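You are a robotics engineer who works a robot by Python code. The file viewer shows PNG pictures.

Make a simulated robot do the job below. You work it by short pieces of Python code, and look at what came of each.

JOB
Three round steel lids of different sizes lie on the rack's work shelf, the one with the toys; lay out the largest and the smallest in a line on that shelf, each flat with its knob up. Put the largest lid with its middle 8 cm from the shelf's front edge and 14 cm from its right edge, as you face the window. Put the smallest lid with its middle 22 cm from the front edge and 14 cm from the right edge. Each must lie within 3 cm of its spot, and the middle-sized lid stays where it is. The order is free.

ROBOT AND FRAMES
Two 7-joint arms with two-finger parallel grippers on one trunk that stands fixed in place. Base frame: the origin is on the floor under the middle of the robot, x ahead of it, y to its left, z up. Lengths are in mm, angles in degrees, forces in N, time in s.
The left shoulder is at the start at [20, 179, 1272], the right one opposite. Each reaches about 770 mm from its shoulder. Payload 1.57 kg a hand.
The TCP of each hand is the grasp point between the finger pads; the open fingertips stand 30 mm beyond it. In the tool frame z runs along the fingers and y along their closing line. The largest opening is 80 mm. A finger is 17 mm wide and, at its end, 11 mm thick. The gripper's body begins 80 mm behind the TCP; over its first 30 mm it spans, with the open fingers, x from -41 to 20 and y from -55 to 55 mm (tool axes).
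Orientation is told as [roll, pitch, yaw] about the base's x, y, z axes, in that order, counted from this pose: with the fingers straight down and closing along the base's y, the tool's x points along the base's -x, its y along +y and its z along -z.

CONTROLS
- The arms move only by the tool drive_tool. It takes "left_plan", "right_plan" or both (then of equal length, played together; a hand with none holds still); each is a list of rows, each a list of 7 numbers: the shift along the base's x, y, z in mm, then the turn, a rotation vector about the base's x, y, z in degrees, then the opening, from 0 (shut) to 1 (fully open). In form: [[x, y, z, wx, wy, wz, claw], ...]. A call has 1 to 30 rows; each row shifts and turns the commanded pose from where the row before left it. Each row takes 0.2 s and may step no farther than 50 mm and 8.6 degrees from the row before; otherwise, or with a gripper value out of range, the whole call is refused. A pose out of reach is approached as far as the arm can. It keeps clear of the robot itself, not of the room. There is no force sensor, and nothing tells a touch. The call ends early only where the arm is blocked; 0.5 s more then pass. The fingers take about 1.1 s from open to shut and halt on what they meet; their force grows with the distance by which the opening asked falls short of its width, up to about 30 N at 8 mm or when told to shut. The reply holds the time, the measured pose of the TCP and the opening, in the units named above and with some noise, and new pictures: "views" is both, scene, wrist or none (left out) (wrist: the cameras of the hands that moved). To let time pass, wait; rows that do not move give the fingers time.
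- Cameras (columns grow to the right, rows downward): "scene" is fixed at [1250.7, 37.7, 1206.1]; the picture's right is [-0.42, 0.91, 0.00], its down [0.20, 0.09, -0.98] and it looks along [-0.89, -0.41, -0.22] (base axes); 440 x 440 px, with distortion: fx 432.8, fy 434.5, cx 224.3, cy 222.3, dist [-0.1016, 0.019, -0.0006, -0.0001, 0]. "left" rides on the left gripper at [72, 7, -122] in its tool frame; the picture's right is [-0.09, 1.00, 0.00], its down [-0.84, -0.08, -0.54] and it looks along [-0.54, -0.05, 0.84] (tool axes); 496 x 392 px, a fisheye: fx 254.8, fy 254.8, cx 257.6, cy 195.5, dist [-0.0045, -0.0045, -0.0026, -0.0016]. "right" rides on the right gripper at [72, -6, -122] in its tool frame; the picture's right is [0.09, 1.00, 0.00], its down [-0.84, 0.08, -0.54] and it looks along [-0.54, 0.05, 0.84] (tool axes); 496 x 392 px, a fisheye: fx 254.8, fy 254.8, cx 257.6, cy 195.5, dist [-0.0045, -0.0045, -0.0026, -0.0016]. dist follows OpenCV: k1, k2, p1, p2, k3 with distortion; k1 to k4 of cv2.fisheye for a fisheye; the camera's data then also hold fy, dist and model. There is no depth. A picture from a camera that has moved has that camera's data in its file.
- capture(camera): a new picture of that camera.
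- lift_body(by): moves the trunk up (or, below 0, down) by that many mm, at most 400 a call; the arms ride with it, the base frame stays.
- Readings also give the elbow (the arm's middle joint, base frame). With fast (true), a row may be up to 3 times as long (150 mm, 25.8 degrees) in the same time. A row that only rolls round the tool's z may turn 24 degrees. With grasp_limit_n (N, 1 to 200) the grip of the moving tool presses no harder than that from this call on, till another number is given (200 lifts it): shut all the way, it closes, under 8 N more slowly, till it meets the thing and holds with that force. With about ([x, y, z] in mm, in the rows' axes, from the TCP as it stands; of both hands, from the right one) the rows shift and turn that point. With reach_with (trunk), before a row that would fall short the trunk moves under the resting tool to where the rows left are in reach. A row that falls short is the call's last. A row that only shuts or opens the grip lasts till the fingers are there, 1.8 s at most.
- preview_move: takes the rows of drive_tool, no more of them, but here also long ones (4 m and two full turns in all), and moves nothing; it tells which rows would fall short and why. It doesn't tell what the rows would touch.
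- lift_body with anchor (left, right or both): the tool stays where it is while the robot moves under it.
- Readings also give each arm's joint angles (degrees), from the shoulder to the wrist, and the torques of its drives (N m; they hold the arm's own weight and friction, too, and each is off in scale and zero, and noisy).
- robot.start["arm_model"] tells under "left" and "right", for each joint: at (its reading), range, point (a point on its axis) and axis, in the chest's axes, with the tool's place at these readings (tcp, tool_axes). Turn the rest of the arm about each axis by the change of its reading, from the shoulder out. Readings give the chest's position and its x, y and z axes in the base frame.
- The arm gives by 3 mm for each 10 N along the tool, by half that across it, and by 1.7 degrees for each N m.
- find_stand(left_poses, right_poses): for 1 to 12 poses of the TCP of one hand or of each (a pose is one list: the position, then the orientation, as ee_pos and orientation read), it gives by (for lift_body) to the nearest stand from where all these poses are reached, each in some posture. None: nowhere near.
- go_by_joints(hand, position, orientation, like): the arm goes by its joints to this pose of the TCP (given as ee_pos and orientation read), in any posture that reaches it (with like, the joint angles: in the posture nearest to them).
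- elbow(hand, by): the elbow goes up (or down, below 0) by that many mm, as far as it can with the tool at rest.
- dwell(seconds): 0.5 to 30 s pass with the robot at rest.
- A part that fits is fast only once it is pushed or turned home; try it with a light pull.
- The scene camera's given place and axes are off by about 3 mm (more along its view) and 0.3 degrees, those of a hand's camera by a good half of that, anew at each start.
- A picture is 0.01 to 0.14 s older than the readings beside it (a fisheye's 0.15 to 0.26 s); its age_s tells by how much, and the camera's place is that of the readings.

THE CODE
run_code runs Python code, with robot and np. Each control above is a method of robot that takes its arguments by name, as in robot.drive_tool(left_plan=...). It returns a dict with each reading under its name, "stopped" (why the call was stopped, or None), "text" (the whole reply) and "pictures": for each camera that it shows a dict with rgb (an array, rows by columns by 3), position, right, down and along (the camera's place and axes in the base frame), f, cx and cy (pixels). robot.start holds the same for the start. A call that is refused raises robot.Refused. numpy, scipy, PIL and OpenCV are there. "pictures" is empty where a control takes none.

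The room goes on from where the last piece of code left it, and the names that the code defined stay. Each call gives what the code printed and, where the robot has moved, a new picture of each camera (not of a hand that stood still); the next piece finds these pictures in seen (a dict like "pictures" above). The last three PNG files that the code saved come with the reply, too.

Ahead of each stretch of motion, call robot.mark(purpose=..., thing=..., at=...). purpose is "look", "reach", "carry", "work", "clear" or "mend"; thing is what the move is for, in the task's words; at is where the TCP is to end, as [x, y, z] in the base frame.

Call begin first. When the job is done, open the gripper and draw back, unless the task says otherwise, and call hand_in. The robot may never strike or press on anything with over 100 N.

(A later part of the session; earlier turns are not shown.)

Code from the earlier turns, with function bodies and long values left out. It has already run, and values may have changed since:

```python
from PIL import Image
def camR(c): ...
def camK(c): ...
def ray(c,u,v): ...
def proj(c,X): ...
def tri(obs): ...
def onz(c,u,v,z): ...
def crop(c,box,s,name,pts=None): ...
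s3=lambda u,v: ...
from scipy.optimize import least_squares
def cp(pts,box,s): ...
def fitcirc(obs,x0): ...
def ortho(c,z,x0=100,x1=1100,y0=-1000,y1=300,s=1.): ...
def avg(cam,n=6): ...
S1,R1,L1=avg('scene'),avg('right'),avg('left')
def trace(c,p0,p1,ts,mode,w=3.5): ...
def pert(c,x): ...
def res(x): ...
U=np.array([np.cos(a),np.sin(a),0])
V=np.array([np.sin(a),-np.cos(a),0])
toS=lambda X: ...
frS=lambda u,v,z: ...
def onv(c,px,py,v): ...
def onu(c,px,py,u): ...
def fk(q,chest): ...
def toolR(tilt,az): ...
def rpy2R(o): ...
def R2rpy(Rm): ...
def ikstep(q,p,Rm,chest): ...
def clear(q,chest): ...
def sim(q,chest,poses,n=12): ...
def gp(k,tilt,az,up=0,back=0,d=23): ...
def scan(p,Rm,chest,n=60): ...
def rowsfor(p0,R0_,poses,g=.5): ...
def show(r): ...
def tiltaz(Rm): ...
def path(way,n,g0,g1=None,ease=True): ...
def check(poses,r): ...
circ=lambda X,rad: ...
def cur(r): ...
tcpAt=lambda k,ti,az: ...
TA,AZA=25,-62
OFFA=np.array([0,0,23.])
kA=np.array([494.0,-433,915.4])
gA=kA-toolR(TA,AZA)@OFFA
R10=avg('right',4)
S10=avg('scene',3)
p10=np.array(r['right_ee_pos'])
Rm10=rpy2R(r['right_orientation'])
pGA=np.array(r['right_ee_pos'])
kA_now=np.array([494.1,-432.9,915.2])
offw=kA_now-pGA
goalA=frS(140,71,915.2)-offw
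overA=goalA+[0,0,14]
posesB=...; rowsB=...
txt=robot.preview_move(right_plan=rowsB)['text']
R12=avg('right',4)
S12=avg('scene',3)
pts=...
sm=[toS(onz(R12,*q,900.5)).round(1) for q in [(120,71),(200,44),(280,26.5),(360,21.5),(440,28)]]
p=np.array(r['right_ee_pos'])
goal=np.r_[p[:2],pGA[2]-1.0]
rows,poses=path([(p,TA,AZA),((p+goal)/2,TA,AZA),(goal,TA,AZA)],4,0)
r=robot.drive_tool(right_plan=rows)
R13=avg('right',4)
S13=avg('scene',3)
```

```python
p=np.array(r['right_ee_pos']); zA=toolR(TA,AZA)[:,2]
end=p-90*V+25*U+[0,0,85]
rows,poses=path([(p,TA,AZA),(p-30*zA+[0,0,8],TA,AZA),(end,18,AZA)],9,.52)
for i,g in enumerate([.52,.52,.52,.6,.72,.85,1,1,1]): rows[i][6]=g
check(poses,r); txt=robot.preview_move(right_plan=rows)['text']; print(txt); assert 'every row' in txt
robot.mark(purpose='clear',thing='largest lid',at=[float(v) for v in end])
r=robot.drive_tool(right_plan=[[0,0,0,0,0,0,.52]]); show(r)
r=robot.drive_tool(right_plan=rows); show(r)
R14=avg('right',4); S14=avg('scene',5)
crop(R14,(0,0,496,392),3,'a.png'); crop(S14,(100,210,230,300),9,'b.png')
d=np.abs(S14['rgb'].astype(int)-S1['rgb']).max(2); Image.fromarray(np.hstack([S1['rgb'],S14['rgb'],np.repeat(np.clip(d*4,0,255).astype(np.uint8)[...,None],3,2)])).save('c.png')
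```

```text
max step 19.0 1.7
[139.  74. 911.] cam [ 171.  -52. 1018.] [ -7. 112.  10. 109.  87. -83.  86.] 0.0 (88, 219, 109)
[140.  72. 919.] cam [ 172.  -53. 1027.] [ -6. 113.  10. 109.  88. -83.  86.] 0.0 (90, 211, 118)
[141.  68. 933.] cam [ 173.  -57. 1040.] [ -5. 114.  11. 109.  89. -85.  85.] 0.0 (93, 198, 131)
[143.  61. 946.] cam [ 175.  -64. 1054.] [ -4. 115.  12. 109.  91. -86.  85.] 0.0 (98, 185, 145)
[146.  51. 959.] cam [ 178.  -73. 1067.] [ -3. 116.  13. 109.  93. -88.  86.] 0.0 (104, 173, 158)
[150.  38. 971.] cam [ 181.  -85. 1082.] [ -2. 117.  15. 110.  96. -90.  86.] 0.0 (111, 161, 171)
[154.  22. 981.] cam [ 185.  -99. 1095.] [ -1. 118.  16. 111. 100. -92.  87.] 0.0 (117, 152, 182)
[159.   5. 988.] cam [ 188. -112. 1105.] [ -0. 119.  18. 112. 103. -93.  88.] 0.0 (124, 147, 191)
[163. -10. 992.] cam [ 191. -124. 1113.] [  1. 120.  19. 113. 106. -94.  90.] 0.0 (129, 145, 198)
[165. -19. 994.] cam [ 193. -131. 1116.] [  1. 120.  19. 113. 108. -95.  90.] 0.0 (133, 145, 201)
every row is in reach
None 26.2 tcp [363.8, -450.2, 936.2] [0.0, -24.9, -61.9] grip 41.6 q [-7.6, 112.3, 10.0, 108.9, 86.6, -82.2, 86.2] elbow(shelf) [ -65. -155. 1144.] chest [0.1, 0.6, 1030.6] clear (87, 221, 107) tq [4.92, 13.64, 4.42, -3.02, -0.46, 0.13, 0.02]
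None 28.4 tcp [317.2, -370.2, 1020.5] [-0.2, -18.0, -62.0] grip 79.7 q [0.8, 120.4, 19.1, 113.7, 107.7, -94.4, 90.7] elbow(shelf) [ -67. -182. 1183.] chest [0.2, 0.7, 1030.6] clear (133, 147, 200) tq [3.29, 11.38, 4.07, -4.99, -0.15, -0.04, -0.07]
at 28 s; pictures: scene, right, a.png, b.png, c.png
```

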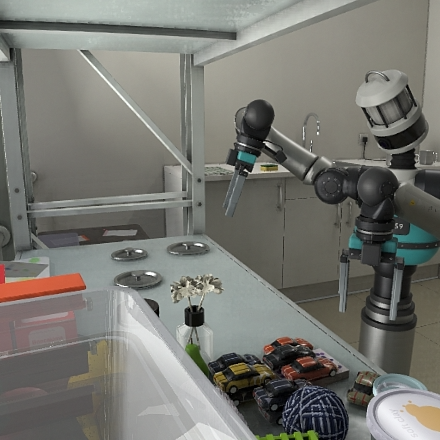

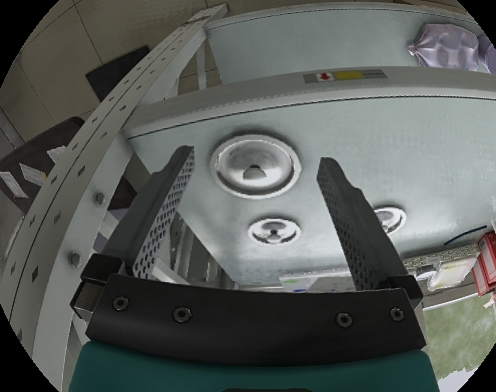

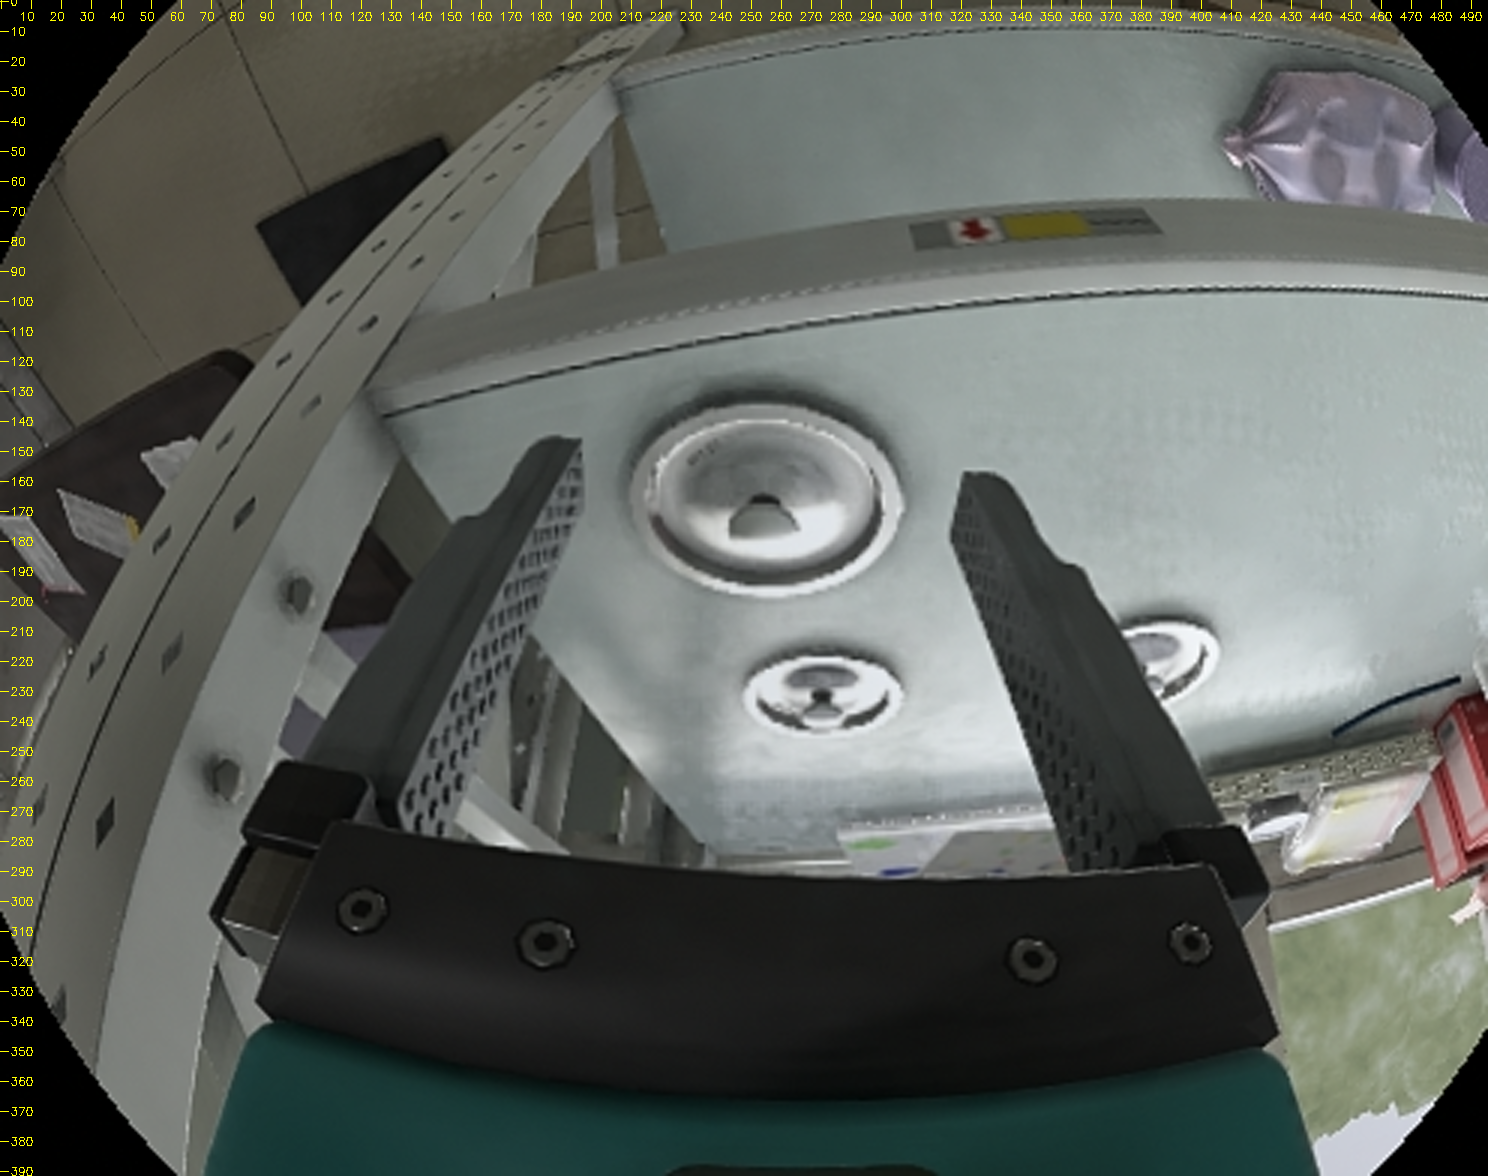

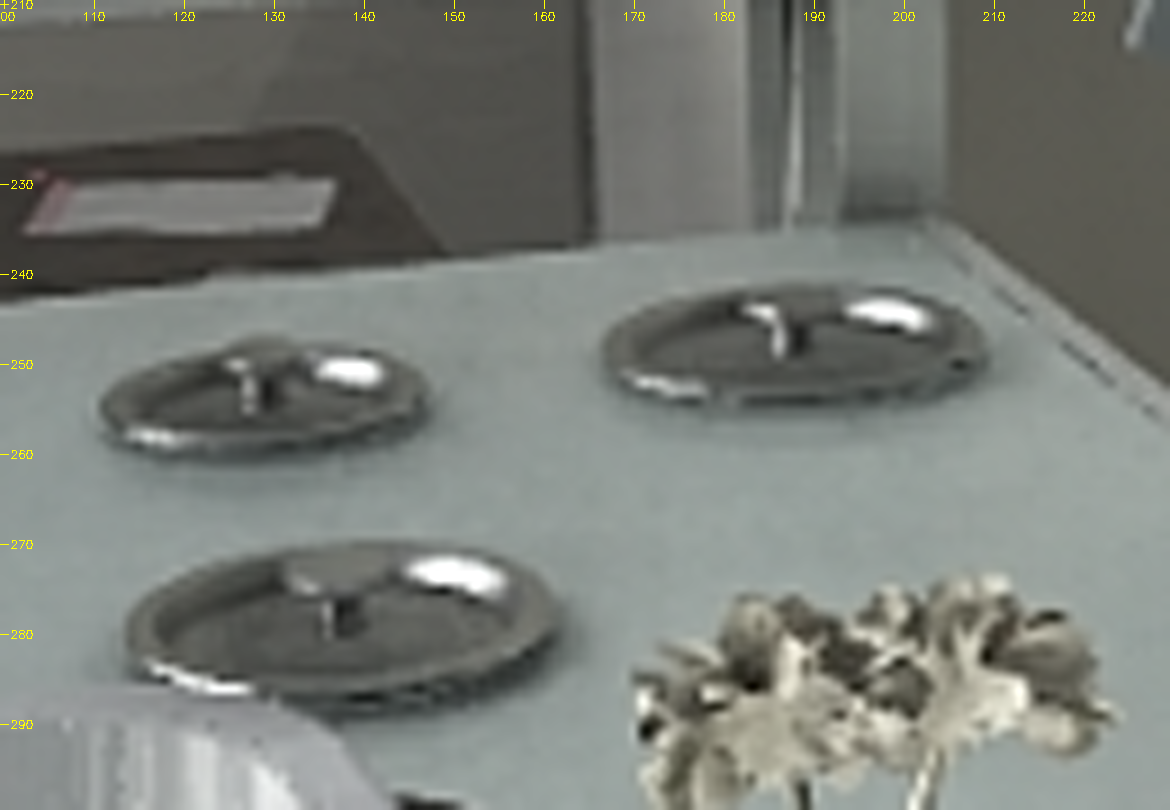

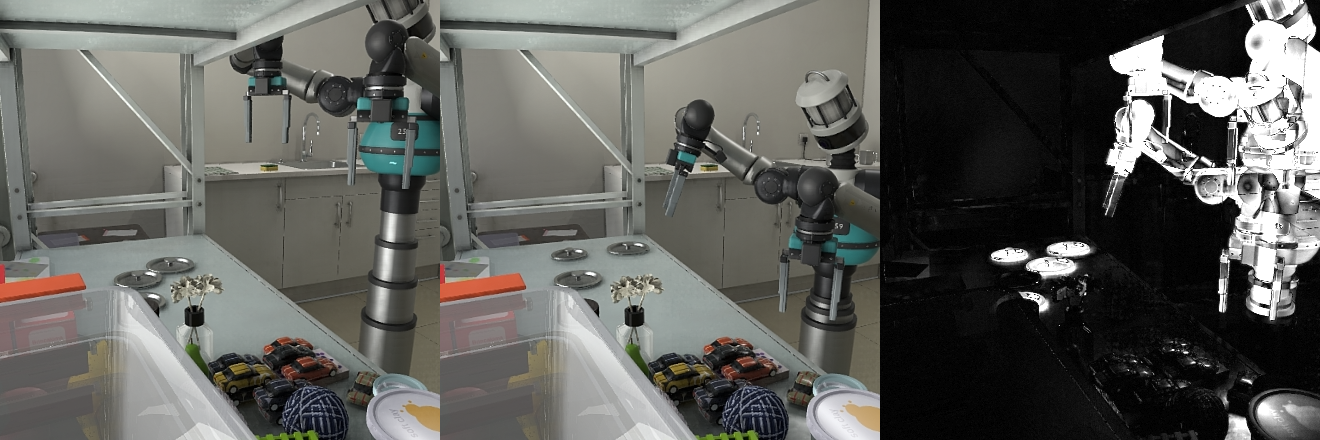

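```python
f=lambda pts,z:np.array([toS(onz(R14,*s3(*q),z)) for q in pts])
seamv=f([(400,414),(600,362),(800,323),(1000,297)],900.5)[:,1]; outv=f([(450,378),(600,337),(800,293),(1000,268)],900.5)[:,1]
ru=f([(402,457),(450,526),(560,675),(700,840)],900.5)[:,0]; print(seamv,outv,ru)
for n,pts in (('large',[(630,495),(760,400),(905,500),(770,598),(665,430),(870,435),(670,570),(865,570)]),('small',[(743,695),(820,654),(904,690),(825,735)])):
    Q=f(pts,905.5)[:,:2]; s=least_squares(lambda x:np.linalg.norm(Q-x[:2],axis=1)-x[2],[*Q.mean(0),45]).x
    print(n,'dia',round(2*s[2],1),'from right',round(s[0]-ru.mean(),1),'from seam',round(s[1]-seamv.mean(),1),'from outer edge',round(s[1]-outv.mean(),1))
```

```text
[-6.06 -6.97 -7.63 -7.95] [-15.31 -16.56 -18.55 -18.51] [0.76 1.28 1.77 6.67]
large dia 106.9 from right 136.5 from seam 76.6 from outer edge 86.7
small dia 83.6 from right 136.7 from seam 216.4 from outer edge 226.5
at 28 s; pictures: none, as the robot has not moved
```

Request:
hand_in()

```text
Handed in.
```

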